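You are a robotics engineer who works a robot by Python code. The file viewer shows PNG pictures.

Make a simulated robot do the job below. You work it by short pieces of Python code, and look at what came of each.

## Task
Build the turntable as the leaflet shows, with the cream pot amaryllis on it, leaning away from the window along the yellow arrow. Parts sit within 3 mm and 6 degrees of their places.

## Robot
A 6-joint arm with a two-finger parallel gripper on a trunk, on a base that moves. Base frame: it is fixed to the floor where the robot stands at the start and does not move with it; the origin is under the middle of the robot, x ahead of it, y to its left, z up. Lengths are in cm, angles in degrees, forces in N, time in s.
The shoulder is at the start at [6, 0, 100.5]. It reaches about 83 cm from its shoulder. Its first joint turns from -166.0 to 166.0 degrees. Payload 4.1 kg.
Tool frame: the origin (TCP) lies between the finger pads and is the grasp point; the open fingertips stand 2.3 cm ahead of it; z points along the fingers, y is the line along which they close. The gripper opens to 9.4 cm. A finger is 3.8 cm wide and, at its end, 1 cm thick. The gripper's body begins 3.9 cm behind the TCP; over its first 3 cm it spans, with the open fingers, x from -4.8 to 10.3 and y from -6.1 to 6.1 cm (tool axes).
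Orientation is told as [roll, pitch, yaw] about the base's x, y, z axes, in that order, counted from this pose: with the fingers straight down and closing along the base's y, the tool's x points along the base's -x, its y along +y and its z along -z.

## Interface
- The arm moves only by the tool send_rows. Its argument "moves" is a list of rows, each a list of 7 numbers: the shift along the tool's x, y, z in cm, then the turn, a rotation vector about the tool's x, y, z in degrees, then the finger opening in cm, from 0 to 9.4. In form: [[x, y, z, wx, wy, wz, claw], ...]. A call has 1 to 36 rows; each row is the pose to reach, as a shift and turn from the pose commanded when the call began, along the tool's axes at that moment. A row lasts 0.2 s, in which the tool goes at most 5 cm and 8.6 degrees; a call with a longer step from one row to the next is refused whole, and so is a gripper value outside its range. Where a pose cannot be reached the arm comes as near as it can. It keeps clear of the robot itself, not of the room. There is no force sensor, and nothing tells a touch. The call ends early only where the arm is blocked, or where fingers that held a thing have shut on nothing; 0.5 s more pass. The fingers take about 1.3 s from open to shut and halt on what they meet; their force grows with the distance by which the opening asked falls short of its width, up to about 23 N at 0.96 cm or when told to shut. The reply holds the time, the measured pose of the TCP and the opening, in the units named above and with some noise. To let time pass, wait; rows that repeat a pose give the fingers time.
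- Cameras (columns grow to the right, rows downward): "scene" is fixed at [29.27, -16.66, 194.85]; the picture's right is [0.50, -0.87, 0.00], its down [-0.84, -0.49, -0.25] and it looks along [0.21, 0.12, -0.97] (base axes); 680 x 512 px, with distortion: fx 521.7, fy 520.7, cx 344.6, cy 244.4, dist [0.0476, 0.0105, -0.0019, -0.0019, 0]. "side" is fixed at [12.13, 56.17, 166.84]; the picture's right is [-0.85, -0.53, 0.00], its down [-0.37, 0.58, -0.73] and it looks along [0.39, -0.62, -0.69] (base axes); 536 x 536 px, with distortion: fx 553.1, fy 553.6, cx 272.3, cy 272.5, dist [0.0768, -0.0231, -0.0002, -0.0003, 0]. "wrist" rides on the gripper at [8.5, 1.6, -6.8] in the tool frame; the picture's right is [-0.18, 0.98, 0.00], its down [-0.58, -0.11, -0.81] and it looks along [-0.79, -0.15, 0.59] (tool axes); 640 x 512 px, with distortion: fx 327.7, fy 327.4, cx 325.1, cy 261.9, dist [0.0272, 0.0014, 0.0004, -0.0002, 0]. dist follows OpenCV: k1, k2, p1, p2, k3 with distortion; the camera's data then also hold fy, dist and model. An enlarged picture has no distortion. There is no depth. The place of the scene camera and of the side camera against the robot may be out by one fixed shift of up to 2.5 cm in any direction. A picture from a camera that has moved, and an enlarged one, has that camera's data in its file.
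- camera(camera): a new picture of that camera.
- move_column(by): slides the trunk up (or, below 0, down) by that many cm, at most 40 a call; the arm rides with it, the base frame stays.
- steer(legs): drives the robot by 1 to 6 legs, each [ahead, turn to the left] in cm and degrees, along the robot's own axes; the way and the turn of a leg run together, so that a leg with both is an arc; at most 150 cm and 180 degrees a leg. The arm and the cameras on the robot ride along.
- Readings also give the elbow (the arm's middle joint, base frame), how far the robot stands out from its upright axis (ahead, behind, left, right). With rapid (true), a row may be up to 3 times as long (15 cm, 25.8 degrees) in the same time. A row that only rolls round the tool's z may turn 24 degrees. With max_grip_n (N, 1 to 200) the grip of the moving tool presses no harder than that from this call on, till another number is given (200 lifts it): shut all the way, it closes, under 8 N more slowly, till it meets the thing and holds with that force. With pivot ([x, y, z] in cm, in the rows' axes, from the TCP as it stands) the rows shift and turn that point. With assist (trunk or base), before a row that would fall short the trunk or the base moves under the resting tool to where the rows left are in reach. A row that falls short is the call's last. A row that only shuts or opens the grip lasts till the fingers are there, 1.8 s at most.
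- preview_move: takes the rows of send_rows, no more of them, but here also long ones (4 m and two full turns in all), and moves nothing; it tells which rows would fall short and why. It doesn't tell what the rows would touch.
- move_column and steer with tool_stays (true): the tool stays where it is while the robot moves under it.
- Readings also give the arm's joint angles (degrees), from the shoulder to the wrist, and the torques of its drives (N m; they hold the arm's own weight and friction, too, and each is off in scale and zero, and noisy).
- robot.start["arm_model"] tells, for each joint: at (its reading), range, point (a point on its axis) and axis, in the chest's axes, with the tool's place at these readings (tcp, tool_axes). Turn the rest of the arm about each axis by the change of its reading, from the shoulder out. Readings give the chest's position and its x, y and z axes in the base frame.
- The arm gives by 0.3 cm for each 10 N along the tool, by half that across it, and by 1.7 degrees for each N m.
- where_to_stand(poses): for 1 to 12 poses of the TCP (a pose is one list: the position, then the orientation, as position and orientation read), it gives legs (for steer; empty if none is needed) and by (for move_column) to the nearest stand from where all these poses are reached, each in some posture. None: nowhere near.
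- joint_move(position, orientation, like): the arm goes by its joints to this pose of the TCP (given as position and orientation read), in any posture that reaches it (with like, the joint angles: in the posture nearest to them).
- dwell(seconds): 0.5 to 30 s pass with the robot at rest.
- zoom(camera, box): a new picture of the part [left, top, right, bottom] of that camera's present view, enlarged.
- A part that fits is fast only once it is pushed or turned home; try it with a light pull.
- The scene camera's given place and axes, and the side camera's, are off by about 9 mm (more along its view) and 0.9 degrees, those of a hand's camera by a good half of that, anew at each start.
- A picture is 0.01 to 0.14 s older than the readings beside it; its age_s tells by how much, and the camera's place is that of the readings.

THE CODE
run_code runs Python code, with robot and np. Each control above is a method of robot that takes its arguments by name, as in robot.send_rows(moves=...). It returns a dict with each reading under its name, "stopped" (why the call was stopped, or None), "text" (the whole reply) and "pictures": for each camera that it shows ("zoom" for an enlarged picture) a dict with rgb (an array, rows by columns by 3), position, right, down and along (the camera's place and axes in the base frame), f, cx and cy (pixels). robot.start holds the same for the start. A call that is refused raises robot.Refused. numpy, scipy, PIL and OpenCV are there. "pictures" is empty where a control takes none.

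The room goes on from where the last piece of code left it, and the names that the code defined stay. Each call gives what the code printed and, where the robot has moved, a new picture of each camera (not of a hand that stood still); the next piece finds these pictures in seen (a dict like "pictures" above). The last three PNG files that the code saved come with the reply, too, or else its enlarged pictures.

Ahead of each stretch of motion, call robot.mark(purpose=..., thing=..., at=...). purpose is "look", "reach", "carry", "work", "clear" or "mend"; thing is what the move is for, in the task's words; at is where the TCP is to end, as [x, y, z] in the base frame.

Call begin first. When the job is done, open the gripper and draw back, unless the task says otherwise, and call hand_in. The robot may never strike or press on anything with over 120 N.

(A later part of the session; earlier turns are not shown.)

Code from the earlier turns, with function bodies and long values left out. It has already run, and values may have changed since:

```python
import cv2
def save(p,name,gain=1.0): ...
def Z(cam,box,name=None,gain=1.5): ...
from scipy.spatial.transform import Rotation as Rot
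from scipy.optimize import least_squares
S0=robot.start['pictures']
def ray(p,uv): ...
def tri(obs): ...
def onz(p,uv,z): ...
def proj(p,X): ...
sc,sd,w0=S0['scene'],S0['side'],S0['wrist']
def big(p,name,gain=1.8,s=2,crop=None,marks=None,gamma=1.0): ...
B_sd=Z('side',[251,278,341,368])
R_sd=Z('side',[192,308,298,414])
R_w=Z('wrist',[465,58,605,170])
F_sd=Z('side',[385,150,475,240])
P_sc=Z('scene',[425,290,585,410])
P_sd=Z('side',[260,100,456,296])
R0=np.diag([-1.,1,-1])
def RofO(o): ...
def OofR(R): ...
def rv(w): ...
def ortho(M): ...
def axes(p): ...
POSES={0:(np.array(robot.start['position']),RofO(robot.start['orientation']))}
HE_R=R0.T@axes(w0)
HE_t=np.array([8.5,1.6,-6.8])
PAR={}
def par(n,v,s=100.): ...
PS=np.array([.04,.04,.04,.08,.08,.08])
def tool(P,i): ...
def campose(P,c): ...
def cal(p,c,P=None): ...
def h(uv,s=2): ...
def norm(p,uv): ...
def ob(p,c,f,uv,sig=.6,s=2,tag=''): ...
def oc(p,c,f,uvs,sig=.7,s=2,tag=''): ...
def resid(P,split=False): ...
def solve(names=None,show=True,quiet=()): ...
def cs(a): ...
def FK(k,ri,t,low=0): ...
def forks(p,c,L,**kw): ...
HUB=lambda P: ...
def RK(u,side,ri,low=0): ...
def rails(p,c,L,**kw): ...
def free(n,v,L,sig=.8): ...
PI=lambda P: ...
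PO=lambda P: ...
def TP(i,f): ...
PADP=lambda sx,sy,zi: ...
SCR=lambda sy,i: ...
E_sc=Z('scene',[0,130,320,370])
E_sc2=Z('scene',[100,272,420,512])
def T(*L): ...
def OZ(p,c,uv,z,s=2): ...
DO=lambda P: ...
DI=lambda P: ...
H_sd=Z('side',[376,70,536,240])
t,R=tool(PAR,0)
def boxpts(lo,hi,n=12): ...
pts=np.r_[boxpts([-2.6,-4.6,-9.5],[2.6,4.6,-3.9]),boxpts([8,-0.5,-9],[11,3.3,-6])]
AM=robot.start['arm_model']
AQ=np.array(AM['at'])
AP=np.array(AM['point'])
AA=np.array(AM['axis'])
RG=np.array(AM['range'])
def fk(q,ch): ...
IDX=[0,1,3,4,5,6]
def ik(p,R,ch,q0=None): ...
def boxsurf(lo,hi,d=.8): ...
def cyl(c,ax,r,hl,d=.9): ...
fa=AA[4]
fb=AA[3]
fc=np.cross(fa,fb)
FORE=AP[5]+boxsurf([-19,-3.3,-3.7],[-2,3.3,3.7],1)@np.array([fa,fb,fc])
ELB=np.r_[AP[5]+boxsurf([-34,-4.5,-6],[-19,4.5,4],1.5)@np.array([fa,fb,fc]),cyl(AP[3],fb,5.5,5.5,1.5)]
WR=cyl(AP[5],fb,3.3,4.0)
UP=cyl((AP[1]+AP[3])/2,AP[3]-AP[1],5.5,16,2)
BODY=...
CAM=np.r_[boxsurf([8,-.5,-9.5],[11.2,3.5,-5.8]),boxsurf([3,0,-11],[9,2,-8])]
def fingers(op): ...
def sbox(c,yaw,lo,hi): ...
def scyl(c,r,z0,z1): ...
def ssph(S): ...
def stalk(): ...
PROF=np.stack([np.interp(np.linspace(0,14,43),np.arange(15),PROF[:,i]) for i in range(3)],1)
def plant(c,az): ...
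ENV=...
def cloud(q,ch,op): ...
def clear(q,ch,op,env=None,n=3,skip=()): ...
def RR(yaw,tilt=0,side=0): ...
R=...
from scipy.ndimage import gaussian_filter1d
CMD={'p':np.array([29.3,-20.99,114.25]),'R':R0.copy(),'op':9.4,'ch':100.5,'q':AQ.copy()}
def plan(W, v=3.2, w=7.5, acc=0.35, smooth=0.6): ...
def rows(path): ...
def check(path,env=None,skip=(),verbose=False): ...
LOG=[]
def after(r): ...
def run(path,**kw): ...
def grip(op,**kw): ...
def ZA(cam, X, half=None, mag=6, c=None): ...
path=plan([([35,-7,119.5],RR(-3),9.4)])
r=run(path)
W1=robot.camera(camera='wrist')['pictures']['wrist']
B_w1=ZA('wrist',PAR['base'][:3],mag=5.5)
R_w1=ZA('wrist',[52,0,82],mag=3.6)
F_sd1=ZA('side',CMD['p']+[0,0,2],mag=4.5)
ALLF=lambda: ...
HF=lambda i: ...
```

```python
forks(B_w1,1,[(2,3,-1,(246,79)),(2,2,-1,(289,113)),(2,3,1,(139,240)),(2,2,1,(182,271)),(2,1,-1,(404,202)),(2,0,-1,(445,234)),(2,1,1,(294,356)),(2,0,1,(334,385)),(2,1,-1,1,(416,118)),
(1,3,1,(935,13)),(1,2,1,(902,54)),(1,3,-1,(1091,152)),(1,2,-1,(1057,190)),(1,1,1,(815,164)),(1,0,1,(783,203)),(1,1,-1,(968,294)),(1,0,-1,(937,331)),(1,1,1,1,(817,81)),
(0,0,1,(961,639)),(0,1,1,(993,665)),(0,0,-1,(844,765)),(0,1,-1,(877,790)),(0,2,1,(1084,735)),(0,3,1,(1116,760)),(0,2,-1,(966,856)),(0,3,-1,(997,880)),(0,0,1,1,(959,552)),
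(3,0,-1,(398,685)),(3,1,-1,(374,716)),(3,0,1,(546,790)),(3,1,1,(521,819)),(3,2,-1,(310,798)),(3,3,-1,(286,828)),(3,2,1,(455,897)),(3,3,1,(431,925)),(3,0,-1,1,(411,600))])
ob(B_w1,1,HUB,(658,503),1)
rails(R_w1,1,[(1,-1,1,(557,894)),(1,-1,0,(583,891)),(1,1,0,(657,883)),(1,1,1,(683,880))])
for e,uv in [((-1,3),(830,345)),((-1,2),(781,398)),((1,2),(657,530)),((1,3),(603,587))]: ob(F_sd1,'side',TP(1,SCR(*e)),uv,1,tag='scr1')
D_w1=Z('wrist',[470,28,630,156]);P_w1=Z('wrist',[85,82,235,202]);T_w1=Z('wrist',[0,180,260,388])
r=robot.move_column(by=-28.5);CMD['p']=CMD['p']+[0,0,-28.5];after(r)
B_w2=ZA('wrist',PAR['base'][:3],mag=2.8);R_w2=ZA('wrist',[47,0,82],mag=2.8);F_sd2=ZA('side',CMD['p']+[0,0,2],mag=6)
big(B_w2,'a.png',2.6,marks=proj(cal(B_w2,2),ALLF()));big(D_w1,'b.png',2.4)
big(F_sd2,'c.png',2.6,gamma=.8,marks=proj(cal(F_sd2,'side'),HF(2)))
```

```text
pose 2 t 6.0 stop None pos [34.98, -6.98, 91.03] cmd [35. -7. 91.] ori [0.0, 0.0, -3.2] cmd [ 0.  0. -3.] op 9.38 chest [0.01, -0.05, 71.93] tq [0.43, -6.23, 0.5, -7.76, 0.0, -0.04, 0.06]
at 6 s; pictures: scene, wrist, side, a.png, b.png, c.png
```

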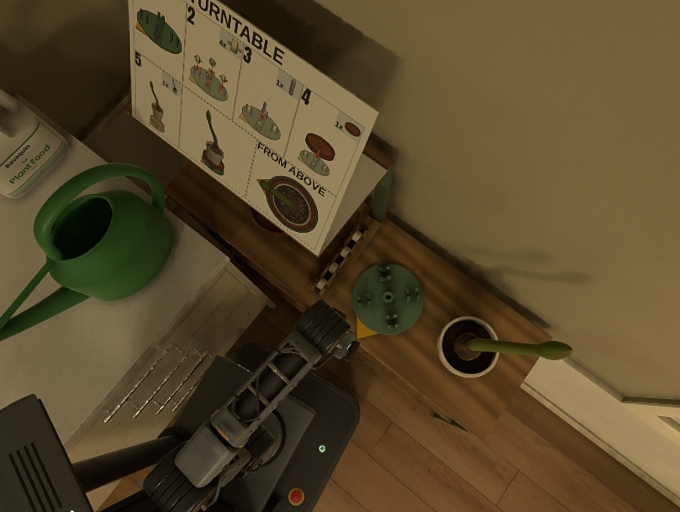

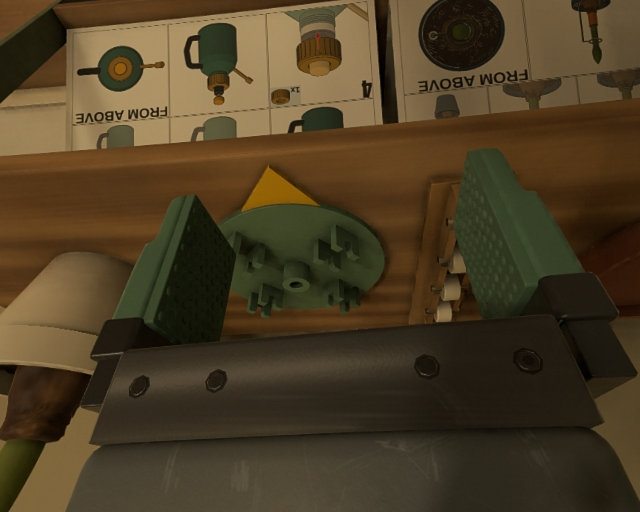

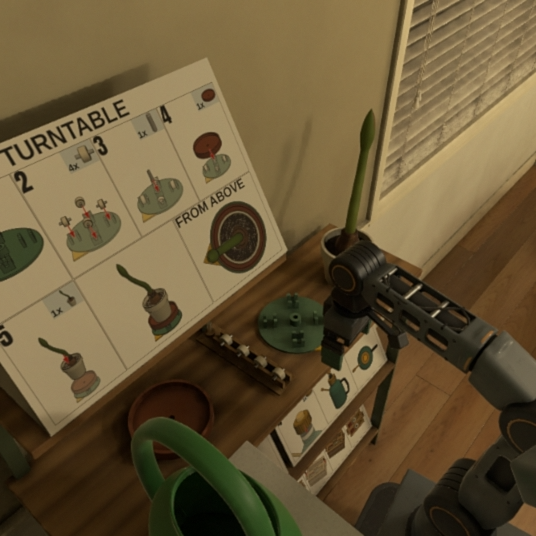

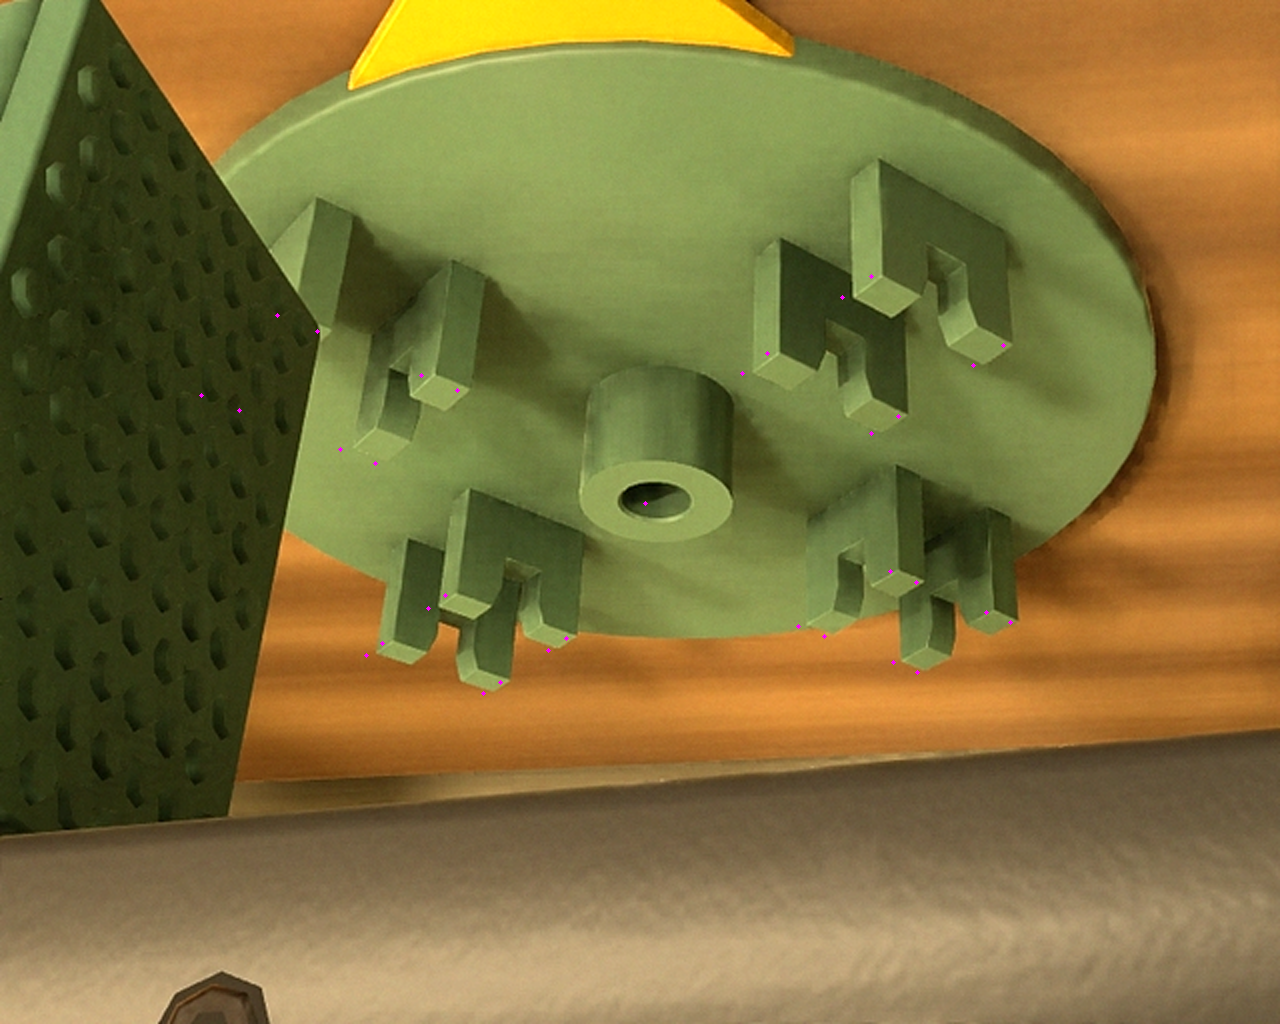

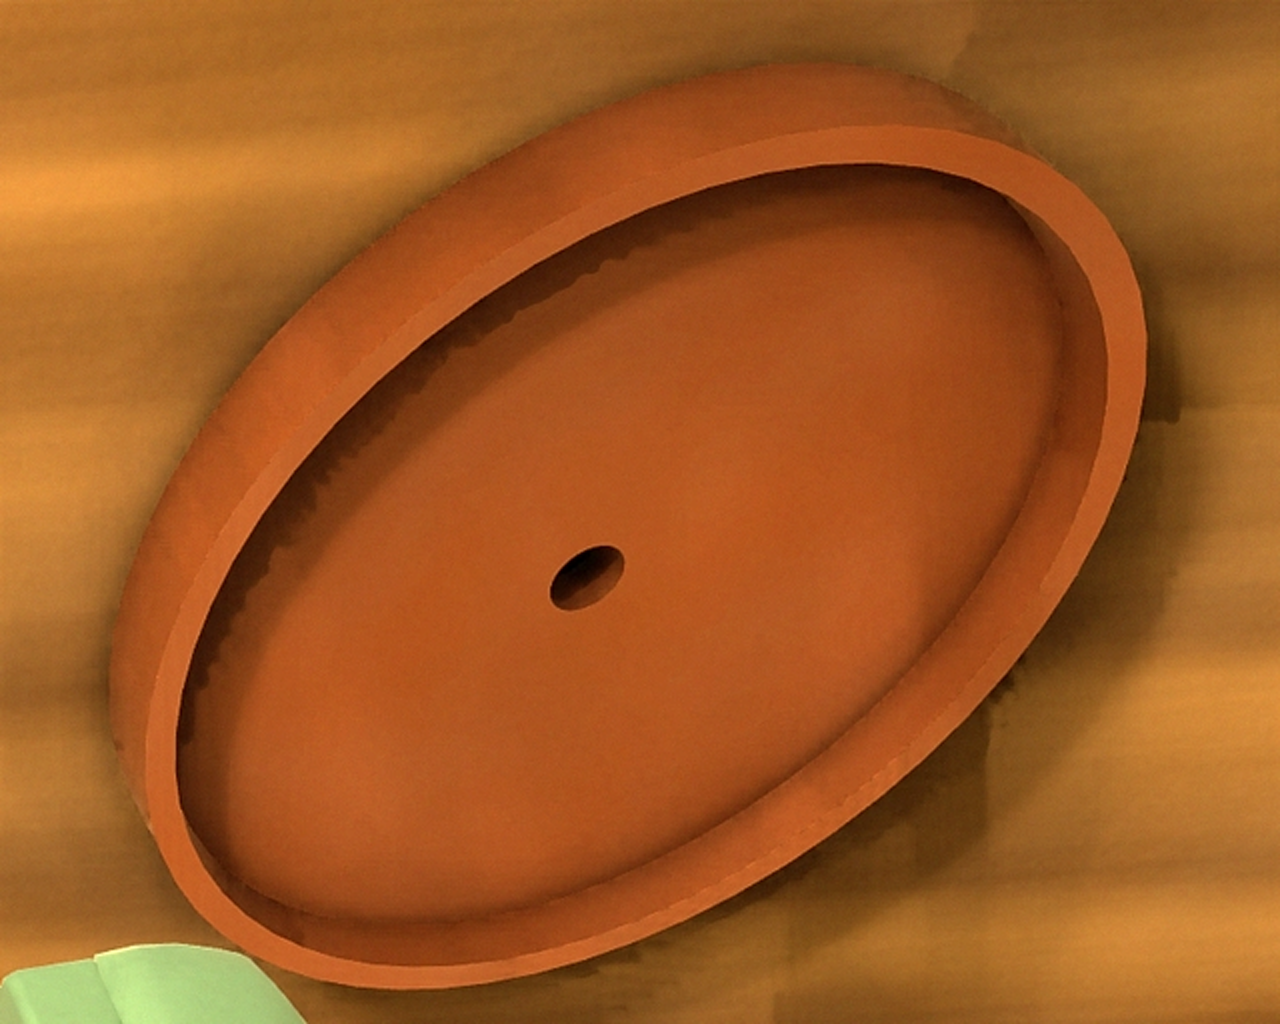

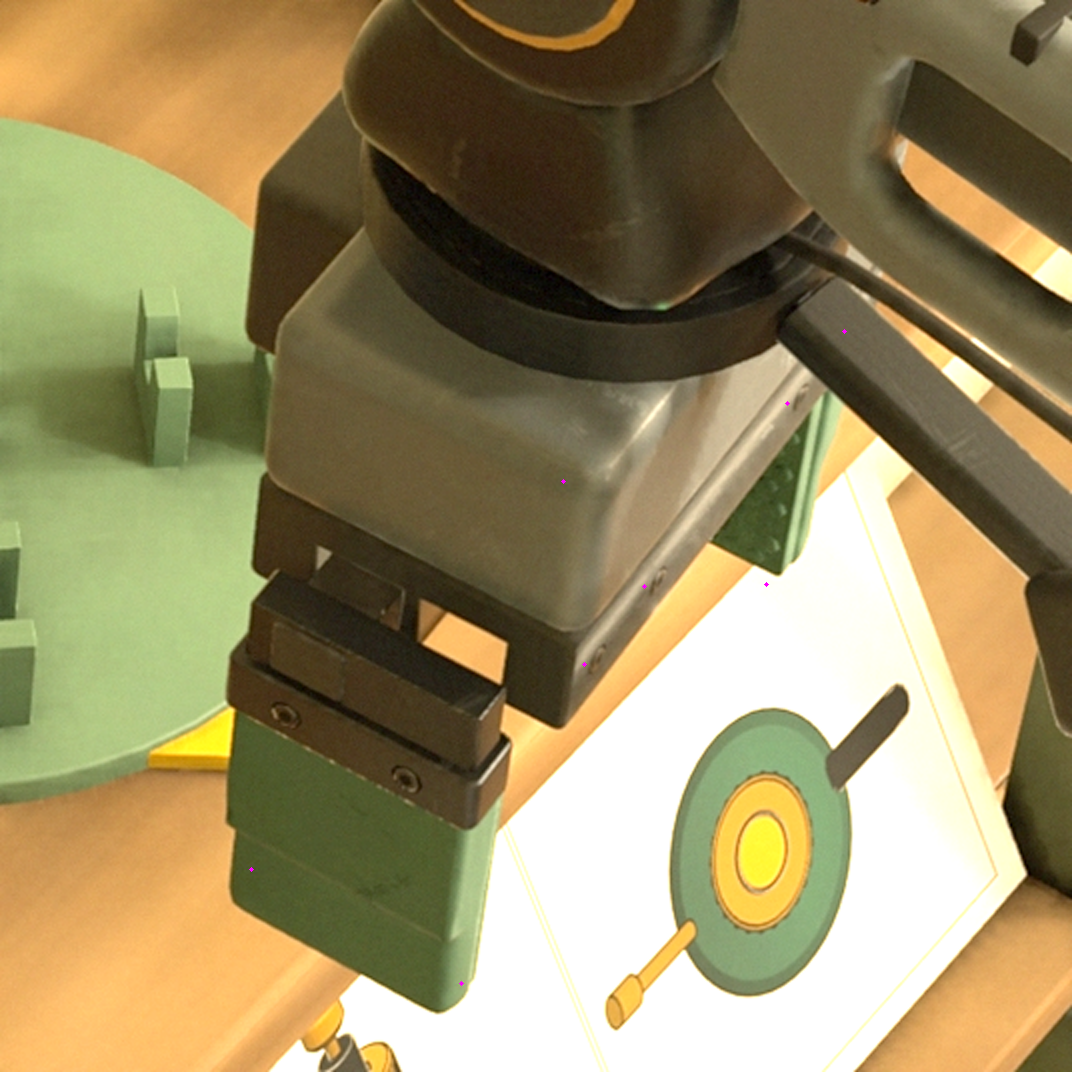

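```python
forks(B_w2,2,[(2,1,-1,(435,374)),(2,0,-1,(470,388)),(2,1,1,(354,448)),(2,0,1,(388,461)),(2,1,-1,1,(453,260)),(2,3,-1,1,(316,197)),
(1,3,1,(882,274)),(1,2,1,(853,295)),(1,3,-1,(1012,343)),(1,2,-1,(983,364)),(1,1,1,(779,351)),(1,0,1,(753,370)),(1,1,-1,(907,414)),(1,0,-1,(881,431)),(1,1,1,1,(779,238)),(1,3,1,1,(879,158)),
(0,0,1,(900,569)),(0,1,1,(924,580)),(0,0,-1,(807,624)),(0,1,-1,(832,634)),(0,2,1,(995,609)),(0,3,1,(1018,620)),(0,2,-1,(901,660)),(0,3,-1,(925,670)),(0,0,1,1,(897,464)),
(3,0,-1,(457,593)),(3,1,-1,(439,606)),(3,0,1,(577,635)),(3,1,1,(559,648)),(3,2,-1,(393,640)),(3,3,-1,(377,653)),(3,2,1,(510,680)),(3,3,1,(493,691)),(3,0,-1,1,(469,489))])
ob(B_w2,2,HUB,(656.5,501),1)
for e,uv in [((-1,2),(801,397)),((1,2),(659,580)),((1,3),(598,658))]: ob(F_sd2,'side',TP(2,SCR(*e)),uv,1,tag='scr2')
par('fscr',[1,6.1,-2.9])
FS=lambda s,op=9.38:(lambda P:[s*P['fscr'][0],P['fscr'][1]+(op-9.38)/2,P['fscr'][2]])
for p,i,a,b in [(F_sd,0,(335.5,685.5),(481.5,736)),(F_sd1,1,(307,661.5),(422.5,708)),(F_sd2,2,(285,715),(405,779.5))]:
    ob(p,'side',TP(i,FS(-1)),a,.7,tag='fs');ob(p,'side',TP(i,FS(1)),b,.7,tag='fs')
oc(D_w1,1,DO,[(880,125),(1146,360),(145,760),(420,990),(900,780),(400,326),(1080,187),(200,912)],1,tag='do1')
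oc(D_w1,1,DI,[(860,163),(1108,370),(176,760),(420,967),(400,359),(900,747)],1,tag='di1')
ob(D_w1,1,lambda P:np.r_[P['dish'][:2],P['dishf']],(587,578),1,tag='dhole')
for i,p,q,ch in [(0,w0,robot.start['joint angles'],100.51),(1,B_w1,LOG[0][2]['joint angles'],100.51),(2,B_w2,LOG[1][2]['joint angles'],71.93)]:
    t,R,_=fk(q,ch);Rc=axes(p)@HE_R.T
    print(i,q,'fk',t.round(2),OofR(R).round(2),'cam',(p['position']-Rc@HE_t).round(2),OofR(Rc).round(2),'read',POSES[i][0],OofR(POSES[i][1]).round(2))
PS=np.array([.07,.07,.07,.12,.12,.12])
POSES[0]=(np.array([29.29,-20.99,114.25]),RR(0));POSES[1]=(np.array([34.95,-7,119.47]),RR(-2.9));POSES[2]=(np.array([34.95,-7,90.97]),RR(-2.9))
for i in range(3): par('p%d'%i,np.zeros(6),PS)
solve()
```

```text
0 [42.0, -11.3, 0.0, 107.2, 0.0, 84.1, -42.0] fk [ 29.28 -20.96 114.28] [-0. -0. -0.] cam [ 29.   -21.18 114.41] [0. 0. 0.] read [ 29.3  -20.99 114.24] [0. 0. 0.]
1 [13.5, -13.5, 0.0, 100.5, -0.1, 93.0, -10.8] fk [ 34.87  -6.96 119.39] [-0.1   0.02 -2.71] cam [ 34.68  -7.09 119.3 ] [-0.09  0.21 -2.81] read [ 34.79  -6.99 119.34] [-0.1  0.1 -2.7]
2 [13.6, -13.5, 0.0, 100.4, -0.1, 93.1, -10.4] fk [34.85 -7.01 90.87] [-0.1   0.02 -3.21] cam [34.64 -7.18 90.92] [-0.09  0.1  -3.12] read [34.98 -6.98 91.03] [ 0.   0.  -3.2]
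rms 0.6495076465974492 15
scene [ 0.766  0.204  1.649  1.5    0.116 -0.519] +- [0.22 0.47 0.27 0.23 0.11 0.11]
side [-0.079 -0.029  2.39  -0.218  0.305 -0.193] +- [0.16 0.21 0.19 0.05 0.04 0.11]
he [ 0.618 -0.205 -0.1   -0.313 -0.079  0.144] +- [0.04 0.01 0.06 0.04 0.07 0.08]
p0 [ 0.071 -0.036  0.006  0.006 -0.021  0.006] +- [0.05 0.05 0.05 0.05 0.07 0.08]
base [ 49.268 -13.478  82.656  36.569] +- [0.08 0.06 0.1  0.11]
fork [4.031 4.604 6.186 6.764 1.186 2.046] +- [0.01 0.01 0.02 0.02 0.   0.01]
hubz [-0.307] +- [0.02]
rack [42.54   0.995 82.39  -6.103] +- [0.07 0.06 0.1  0.11]
rail [ 0.787  1.359 17.96   1.747] +- [0.01 0.01 0.05 0.02]
pin [62.62  -1.141 84.179] +- [0.11 0.08 0.11]
tip [ 49.66  -41.553 117.378] +- [0.11 0.16 0.12]
tcorner [ 59.31  -48.701  79.872] +- [0.16 0.18 0.25]
arrow [ 38.221 -11.858  80.3  ] +- [0.07 0.06 0.13]
leafBR [ 44.983   0.029 113.057] +- [0.09 0.12 0.13]
pot [ 47.132 -32.308  90.161   5.394] +- [0.09 0.09 0.11 0.03]
poto [6.4] +- [100.]
pad [ 1.832  4.761  2.284 -2.883] +- [0.02 0.02 0.04 0.05]
scr [ 2.615 -4.824  2.148  3.914] +- [0.02 0.05 0.01 0.02]
dish [56.284 18.636 82.393  7.495] +- [0.11 0.11 0.1  0.02]
dishi [6.982] +- [0.02]
dishf [81.23] +- [0.11]
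p1 [-0.063  0.064 -0.04  -0.135  0.036  0.197] +- [0.05 0.05 0.05 0.05 0.07 0.09]
p2 [-0.007 -0.026  0.027  0.003  0.038 -0.29 ] +- [0.05 0.05 0.06 0.06 0.08 0.09]
fscr [ 0.999  6.279 -3.304] +- [0.01 0.06 0.06]
at 6 s; pictures: none, as the robot has not moved
```

```python
def fuse(r):
    t,R,_=fk(r['joint angles'],r['chest position'][2]);t=t+[0.02,-0.03,0]
    Rr=RofO(r['orientation']);return .7*t+.3*np.array(r['position']),ortho(.7*R+.3*Rr)
POSES[0]=fuse(robot.start)
for i,c,r in LOG: POSES[i]=fuse(r)
PS=np.array([.05,.05,.05,.07,.07,.07])
for i in range(3): par('p%d'%i,np.zeros(6),PS)
def after(r):
    i=max(POSES)+1;POSES[i]=fuse(r);CMD['i']=i;CMD['q']=np.array(r['joint angles']);CMD['ch']=r['chest position'][2];CMD['mop']=r['opening'];LOG.append((i,dict(CMD),{k:v for k,v in r.items() if k!='pictures'}))
    print('pose',i,'t',r['time'],'stop',r['stopped'],'cmd',CMD['p'].round(2),'err',(POSES[i][0]-CMD['p']).round(2),'ori',OofR(POSES[i][1]).round(1),'cmd',OofR(CMD['R']).round(1),'op',r['opening'],'chest',r['chest position'],'tq',r['joint torques'])
    return i
par('ax',[1.6,-.2]);par('wu',[2.25,6.75,11.25,15.75]);par('wv',np.zeros(4))
def AX(j,s): return lambda P:P['rack'][:3]+cs(P['rack'][3])*P['wu'][j]+cs(P['rack'][3]+90)*(P['wv'][j]+s*P['ax'][0])+[0,0,P['ax'][1]]
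for j,uv in enumerate([(823,725),(638,603),(461,487),(290,376)]): ob(R_sd,'side',AX(j,1),uv,1,tag='ax')
for j,uv in enumerate([(477,351),(357,662)]): ob(R_w,0,AX(j,-1),uv,1,tag='ax')
for j,(a,b) in enumerate([((578,96),(769,69)),((567,367),(742,345)),((557,599),(720,578)),((550,796),(701,779))]): ob(R_w1,1,AX(j,-1),a,1,tag='ax');ob(R_w1,1,AX(j,1),b,1,tag='ax')
solve(quiet=('scene','side','leafBR','tcorner','scr','fscr','poto'))
for j in range(4): print(AX(j,0)(PAR))
yr=PAR['rack'][3];Wc=AX(0,0)(PAR)
path=plan([([42.5,-.8,87.6],RR(yr),5.2),(Wc+[0,0,4.2],RR(yr),4.6)])
if check(path)>1.5:
    r=run(path)
    R_w3=ZA('wrist',Wc+[1,0,0],mag=2.4);F_sd3=ZA('side',CMD['p']+[0,0,0],mag=6);i=CMD['i']
    ALLF=lambda:np.array([FK(k,ri,t)(PAR) for k in range(4) for ri in range(4) for t in(1,-1)]+[HUB(PAR),PAR['pin']]+[RK(u,s,ri,l)(PAR) for u in (0,1) for s in (1,-1) for ri in (0,1) for l in (0,1)]+[AX(j,s)(PAR) for j in range(4) for s in (1,-1)])
    HF=lambda i:np.array([TP(i,SCR(s,j))(PAR) for s in (1,-1) for j in (2,3)]+[TP(i,FS(a,CMD['mop']))(PAR) for a in (1,-1)])
    big(R_w3,'a.png',2.4,marks=proj(cal(R_w3,i),ALLF()));big(F_sd3,'b.png',2.6,gamma=.8,marks=proj(cal(F_sd3,'side'),HF(i)))
```

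```text
rms 0.6415491288102924 12
he [ 0.622 -0.208 -0.102 -0.324 -0.085  0.125] +- [0.03 0.01 0.05 0.03 0.05 0.07]
p0 [ 0.014 -0.035 -0.034 -0.02  -0.006 -0.003] +- [0.03 0.04 0.04 0.04 0.04 0.04]
base [ 49.218 -13.479  82.62   36.583] +- [0.06 0.04 0.08 0.08]
fork [4.031 4.604 6.186 6.764 1.186 2.046] +- [0.01 0.01 0.01 0.01 0.   0.01]
hubz [-0.307] +- [0.02]
rack [42.487  0.996 82.348 -6.102] +- [0.05 0.05 0.08 0.09]
rail [ 0.787  1.359 17.963  1.746] +- [0.01 0.01 0.04 0.02]
pin [62.572 -1.138 84.136] +- [0.09 0.07 0.1 ]
tip [ 49.622 -41.559 117.355] +- [0.09 0.14 0.12]
arrow [ 38.168 -11.861  80.264] +- [0.06 0.05 0.12]
pot [ 47.085 -32.312  90.133   5.395] +- [0.08 0.07 0.1  0.02]
pad [ 1.833  4.762  2.284 -2.885] +- [0.02 0.02 0.04 0.05]
dish [56.237 18.639 82.335  7.496] +- [0.08 0.08 0.09 0.02]
dishi [6.983] +- [0.02]
dishf [81.171] +- [0.1]
p1 [-0.009  0.039 -0.002 -0.04  -0.     0.003] +- [0.03 0.04 0.04 0.04 0.04 0.04]
p2 [-0.005 -0.004  0.033  0.043  0.02  -0.007] +- [0.03 0.04 0.05 0.05 0.05 0.05]
ax [ 1.585 -0.334] +- [0.01 0.04]
wu [ 2.156  6.662 11.172 15.681] +- [0.02 0.03 0.04 0.05]
wv [0.012 0.002 0.012 0.013] +- [0.02 0.02 0.02 0.03]
[44.63173324  0.77883671 82.013558  ]
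[49.11136726  0.29031545 82.013558  ]
[53.59695358 -0.17975834 82.013558  ]
[58.08047689 -0.65824982 82.013558  ]
8 rows; clear [(1.9, ('wr', 'shelf')), (2.7, ('fore', 'shelf')), (3.6, ('wr', 'leaflet')), (4.4, ('fore', 'leaflet')), (6.7, ('body', 'shelf'))]
pose 3 t 7.9 stop None cmd [44.63  0.78 86.21] err [-0.03 -0.04 -0.28] ori [-0.1 -0.3 -6.2] cmd [ 0.   0.  -6.1] op 4.7 chest [0.01, -0.05, 71.93] tq [0.0, -9.41, 0.26, -7.77, 0.15, 0.02, 0.09]
at 8 s; pictures: scene, wrist, side, a.png, b.png
```

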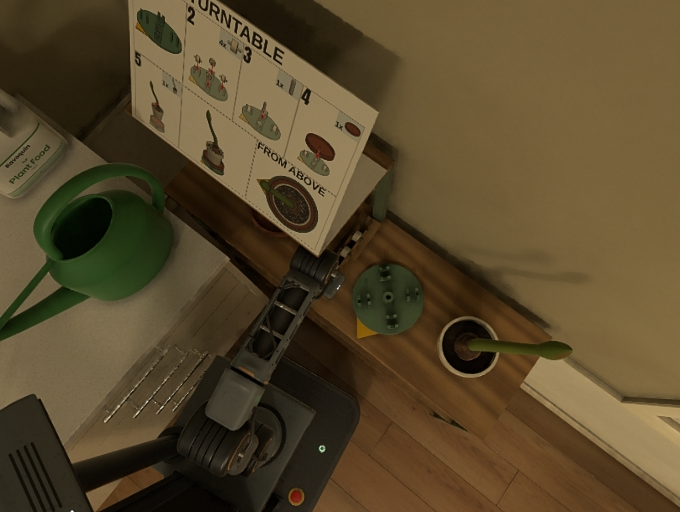

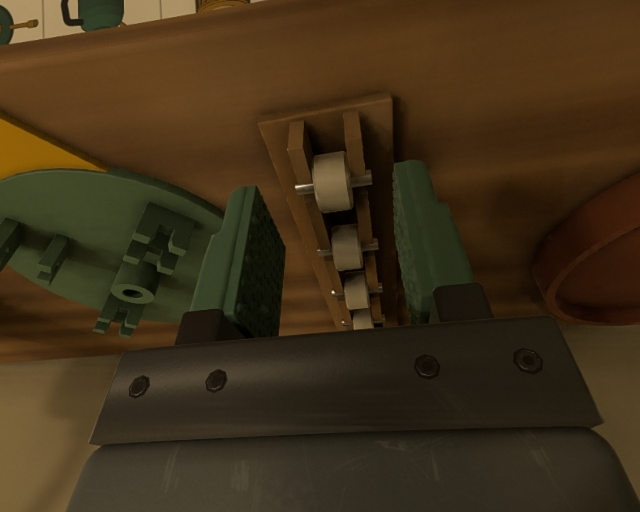

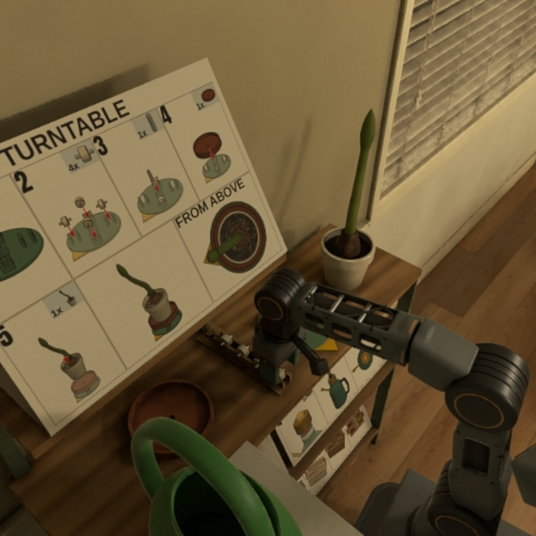

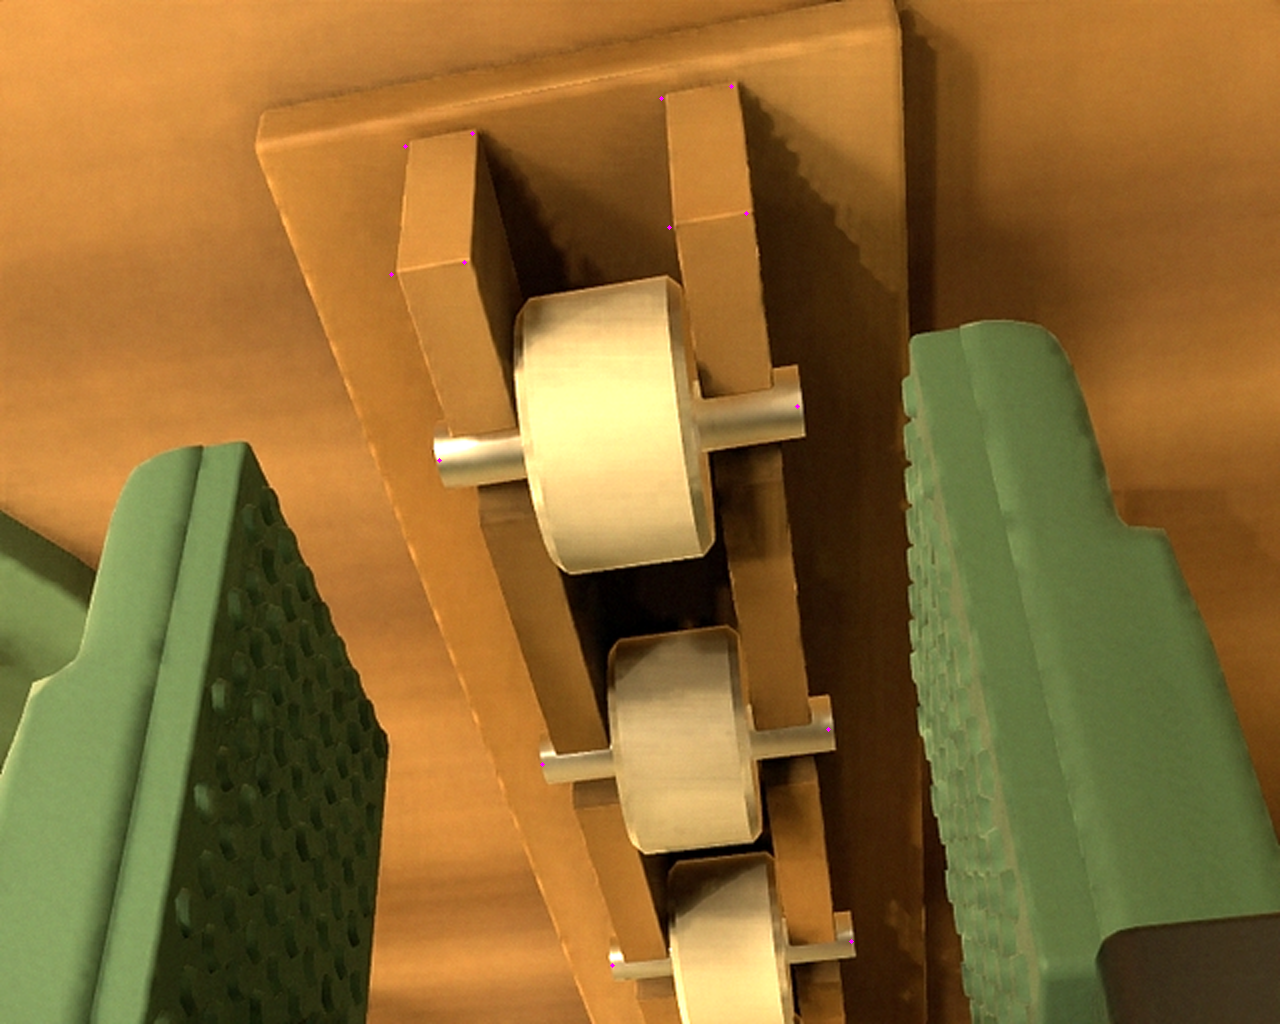

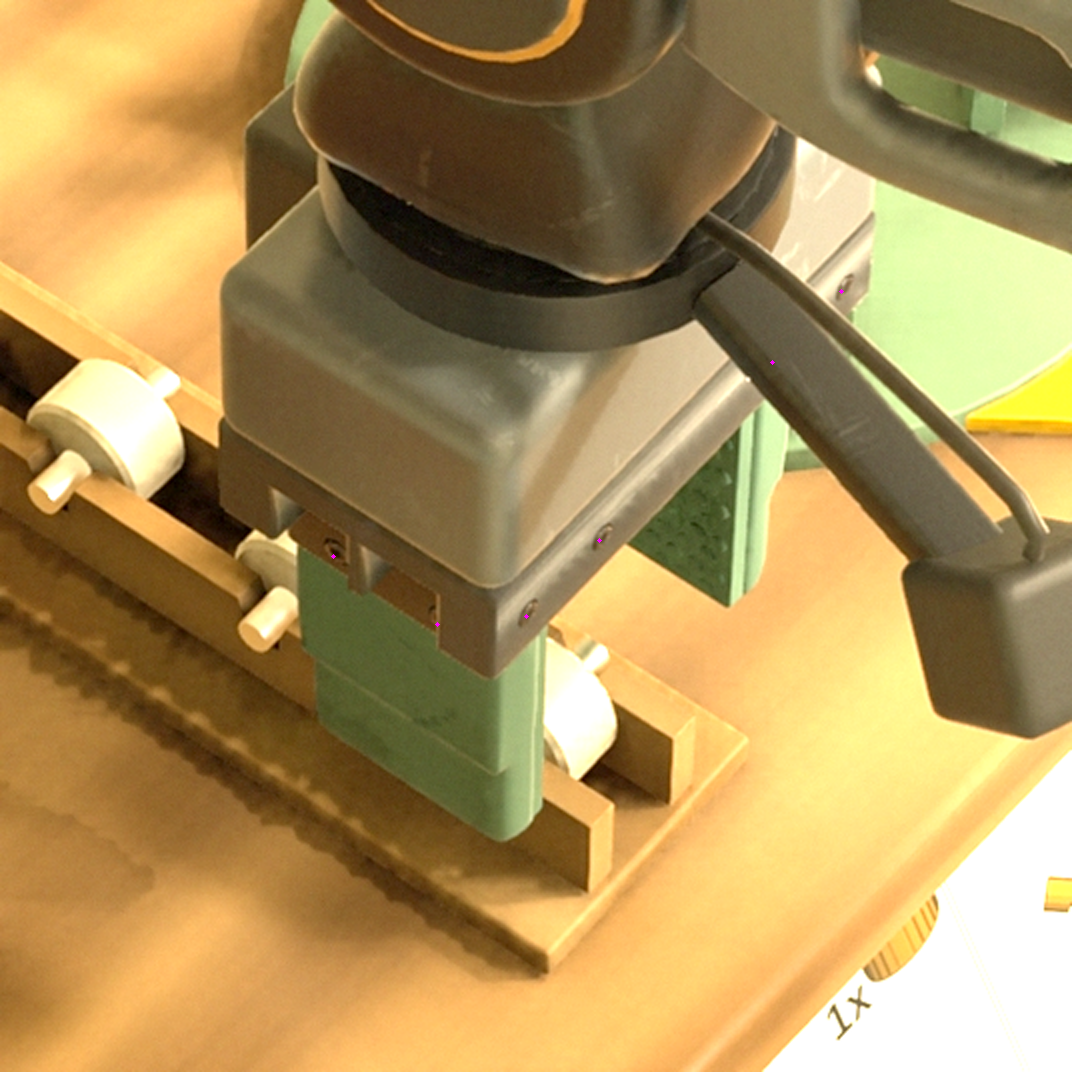

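```python
rails(R_w3,3,[(0,-1,1,(397,271)),(0,-1,0,(470,260)),(0,1,0,(675,224)),(0,1,1,(752,210)),(0,-1,1,1,(410,142)),(0,-1,0,1,(477,129)),(0,1,0,1,(666,95)),(0,1,1,1,(737,82))],sig=.8)
for j,(a,b) in enumerate([((438,457),(802,402)),((543,762),(833,724))]): ob(R_w3,3,AX(j,-1),a,1.2,tag='ax');ob(R_w3,3,AX(j,1),b,1.2,tag='ax')
for e,uv in [((-1,3),(845,286)),((1,2),(603,536)),((1,3),(529,612))]: ob(F_sd3,'side',TP(3,SCR(*e)),uv,1,tag='scr3')
Q=('scene','side','leafBR','tcorner','scr','fscr','poto','tip','arrow','pot','dish','dishi','dishf','fork','rail','hubz')
solve(quiet=Q)
def intool(p,c,uv,axis,val):
    t,R=tool(PAR,c if not isinstance(c,str) else CMD['i']);o,d=ray(cal(p,c),h(uv));o=R.T@(o-t);d=R.T@d;return (o+d*(val-o[axis])/d[axis]).round(2)
print('pads',intool(R_w3,3,(247,441),2,2.28),intool(R_w3,3,(389,740),2,2.28),intool(R_w3,3,(910,334),2,2.28))
# notch floor from the side view
a=cal(B_sd,'side');n=cs(PAR['base'][3]+90)
for uv in [(552,786),(594,784),(541,751),(606,747)]:
    o,d=ray(a,h(uv));X=o+d*((PAR['base'][:3]+n*PAR['fork'][3]-o)@n)/(d@n);print('notch',(X-PAR['base'][:3])@cs(PAR['base'][3]+180),X[2])
def seat(k): return PAR['base'][:3]+cs(PAR['base'][3]+90*k)*PAR['fork'][:4].mean()
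Wc=AX(0,0)(PAR);print(Wc,tool(PAR,3)[0])
path=plan([(Wc+[0.02,0.03,1.72],RR(yr),4.2)],v=1.5);run(path)
r=grip(0,max_grip_n=8)
G1=ZA('wrist',Wc,mag=2.8);i=CMD['i'];big(G1,'a.png',2.6,marks=proj(cal(G1,i),ALLF()))
```

```text
rms 0.6351853350957324 10
he [ 0.634 -0.207 -0.111 -0.328 -0.095  0.121] +- [0.03 0.01 0.05 0.03 0.05 0.07]
p0 [ 0.011 -0.038 -0.034 -0.023  0.    -0.006] +- [0.03 0.04 0.03 0.04 0.04 0.04]
base [ 49.239 -13.472  82.589  36.584] +- [0.05 0.04 0.07 0.07]
rack [42.501  1.02  82.319 -6.102] +- [0.04 0.03 0.07 0.08]
pin [62.608 -1.117 84.106] +- [0.07 0.05 0.09]
pad [ 1.835  4.768  2.284 -2.89 ] +- [0.02 0.02 0.04 0.05]
p1 [-0.007  0.052  0.003 -0.045  0.006  0.001] +- [0.03 0.03 0.04 0.04 0.04 0.04]
p2 [-0.002  0.009  0.009  0.042  0.028 -0.008] +- [0.03 0.03 0.03 0.04 0.05 0.05]
ax [ 1.602 -0.317] +- [0.01 0.02]
wu [ 2.141  6.652 11.172 15.685] +- [0.02 0.02 0.03 0.04]
wv [-0.004 -0.005  0.007  0.008] +- [0.01 0.01 0.03 0.03]
p3 [-0.002 -0.021  0.018  0.019 -0.024  0.014] +- [0.03 0.03 0.04 0.06 0.06 0.06]
pads [ 1.83 -2.45  2.28] [-1.8  -2.41  2.28] [1.86 2.43 2.28]
notch -0.32476052006629985 81.61895795419704
notch 0.3976405098451352 81.60835109654987
notch -0.5486500569014807 82.56663267201675
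notch 0.561843388259602 82.57492558696748
[44.62941011  0.78846304 82.00202245] [44.601794    0.71510661 85.94786828]
pose 4 t 9.1 stop None cmd [44.65  0.82 83.72] err [-0.17  0.03 -0.11] ori [-0.  -0.3 -6.3] cmd [ 0.   0.  -6.1] op 4.32 chest [0.01, -0.05, 71.93] tq [0.31, -9.63, 0.48, -7.56, 0.02, -0.01, 0.11]
pose 5 t 11.0 stop None cmd [44.65  0.82 83.72] err [-0.13  0.02 -0.12] ori [-0.1 -0.3 -6.3] cmd [ 0.   0.  -6.1] op 3.12 chest [0.01, -0.04, 71.93] tq [0.71, -9.22, 0.58, -7.95, -0.02, 0.02, 0.02]
at 11 s; pictures: scene, wrist, side, a.png
```

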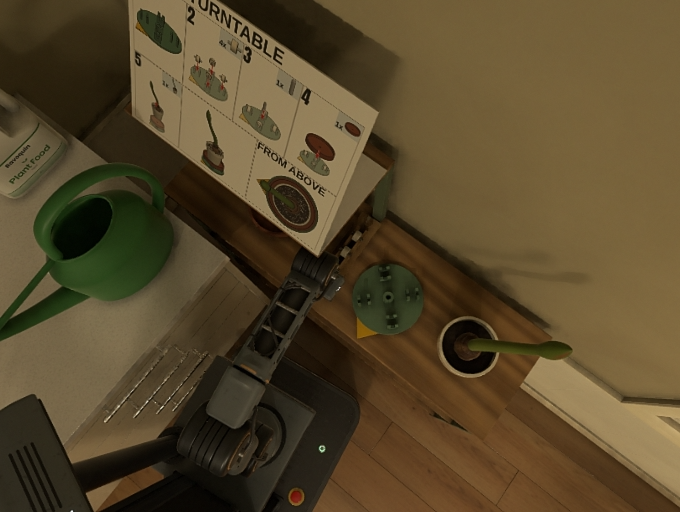

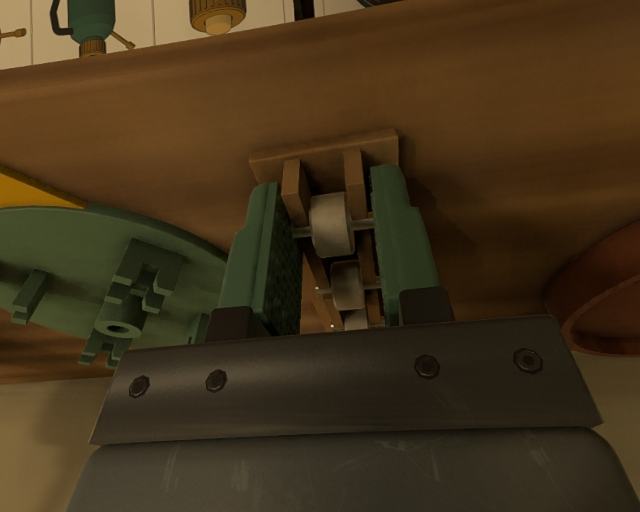

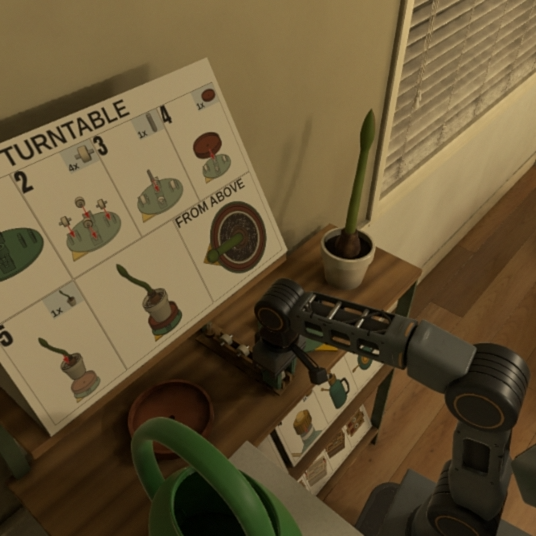

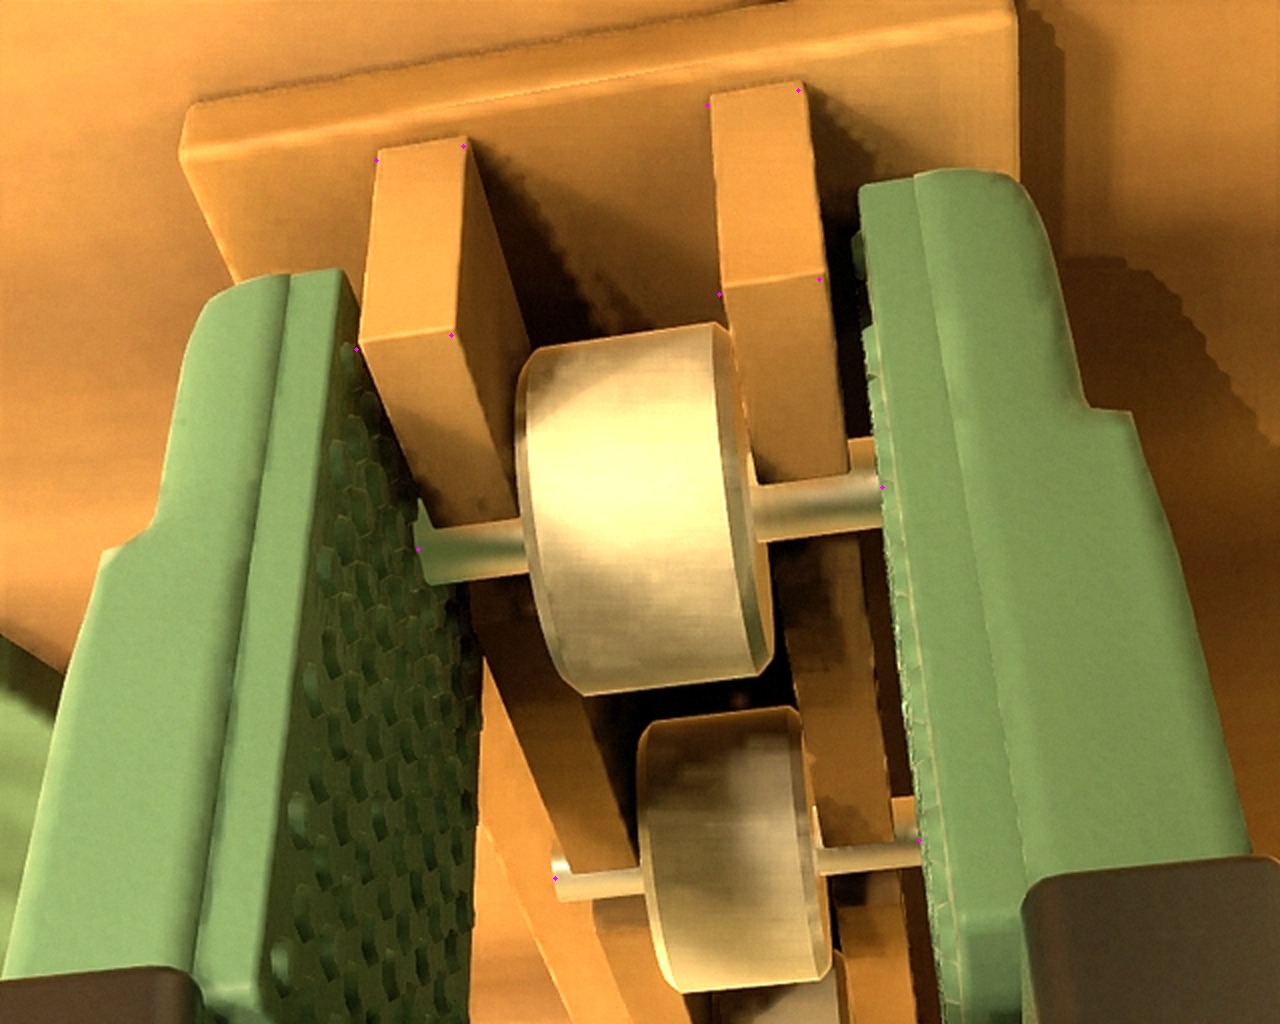

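```python
rails(G1,5,[(0,-1,1,(361,343)),(0,-1,0,(455,329)),(0,1,0,(724,288)),(0,1,1,(824,272)),(0,-1,1,1,(379,152)),(0,-1,0,1,(468,136)),(0,1,0,1,(711,96)),(0,1,1,1,(803,81))],sig=.8)
solve(quiet=Q+('p0','p1','p2','p3','wu','wv','ax','pad'))
def wheel_in_tool(j,i):
    t,R=tool(PAR,i);w=R.T@(AX(j,0)(PAR)-t);print('wheel in tool',w.round(2));w[1]=0;return w
WT=wheel_in_tool(0,5)
def seatpose(k,dz=0):
    R=RR(PAR['base'][3]-(90 if k%2==0 else 0));s=seat(k)+[0,0,-0.68+dz];return s-R@WT,R
def carry(k):
    p,R=seatpose(k,2.35);c=CMD['p'];y1=OofR(R)[2];top=87.2
    robot.mark(purpose='carry',thing='wheel',at=[float(x) for x in seatpose(k)[0]])
    a=np.r_[c[:2],86.0];b=np.r_[c[:2]+.15*(p-c)[:2],top];d=np.r_[c[:2]+.9*(p-c)[:2],top]
    path=plan([(a,CMD['R'],0),(b,RR(yr+.12*(y1-yr)),0),(d,RR(yr+.95*(y1-yr)),0),(p,R,0)],v=2.6,acc=.25,smooth=.3)
    assert check(path)>1.0
    run(path)
def look(k,mag=2.4):
    global V
    V=ZA('wrist',seat(k)+[0,0,.5],mag=mag);i=CMD['i'];big(V,'a.png',3,marks=proj(cal(V,i),ALLF()[:33]))
    for ri in range(4):
        print([((k,ri,t,l),tuple(int(round(x)) for x in (proj(cal(V,i),FK(k,ri,t,l)(PAR))[0]+.5)*2-.5)) for t in (1,-1) for l in (0,1)])
carry(2);look(2)
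```

```text
rms 0.6315618274432659 9
he [ 0.634 -0.209 -0.11  -0.331 -0.097  0.105] +- [0.03 0.01 0.05 0.03 0.05 0.07]
base [ 49.235 -13.459  82.584  36.603] +- [0.04 0.03 0.06 0.07]
rack [42.492  1.033 82.319 -6.083] +- [0.04 0.03 0.06 0.08]
pin [62.602 -1.098 84.103] +- [0.06 0.05 0.08]
p5 [ 0.03  -0.028  0.004 -0.003 -0.02   0.   ] +- [0.03 0.03 0.03 0.07 0.07 0.07]
wheel in tool [-0.06 -0.    1.61]
13 rows; clear [(1.8, ('fore', 'shelf')), (1.8, ('wr', 'shelf')), (3.6, ('fore', 'leaflet')), (3.8, ('wr', 'leaflet')), (4.6, ('body', 'pot'))]
pose 6 t 14.0 stop None cmd [ 44.86 -16.63  85.86] err [-0.35  0.01 -0.35] ori [  0.1   0.2 -53.4] cmd [  0.    0.  -53.4] op 3.12 chest [0.01, -0.05, 71.93] tq [0.27, -11.16, 0.56, -8.17, 0.05, 0.07, 0.07]
[((2, 0, 1, 0), (814, 544)), ((2, 0, 1, 1), (793, 391)), ((2, 0, -1, 0), (793, 336)), ((2, 0, -1, 1), (772, 180))]
[((2, 1, 1, 0), (750, 553)), ((2, 1, 1, 1), (734, 400)), ((2, 1, -1, 0), (720, 347)), ((2, 1, -1, 1), (705, 191))]
[((2, 2, 1, 0), (577, 576)), ((2, 2, 1, 1), (575, 423)), ((2, 2, -1, 0), (522, 377)), ((2, 2, -1, 1), (525, 221))]
[((2, 3, 1, 0), (515, 585)), ((2, 3, 1, 1), (518, 432)), ((2, 3, -1, 0), (452, 388)), ((2, 3, -1, 1), (461, 232))]
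at 14 s; pictures: scene, wrist, side, a.png
```

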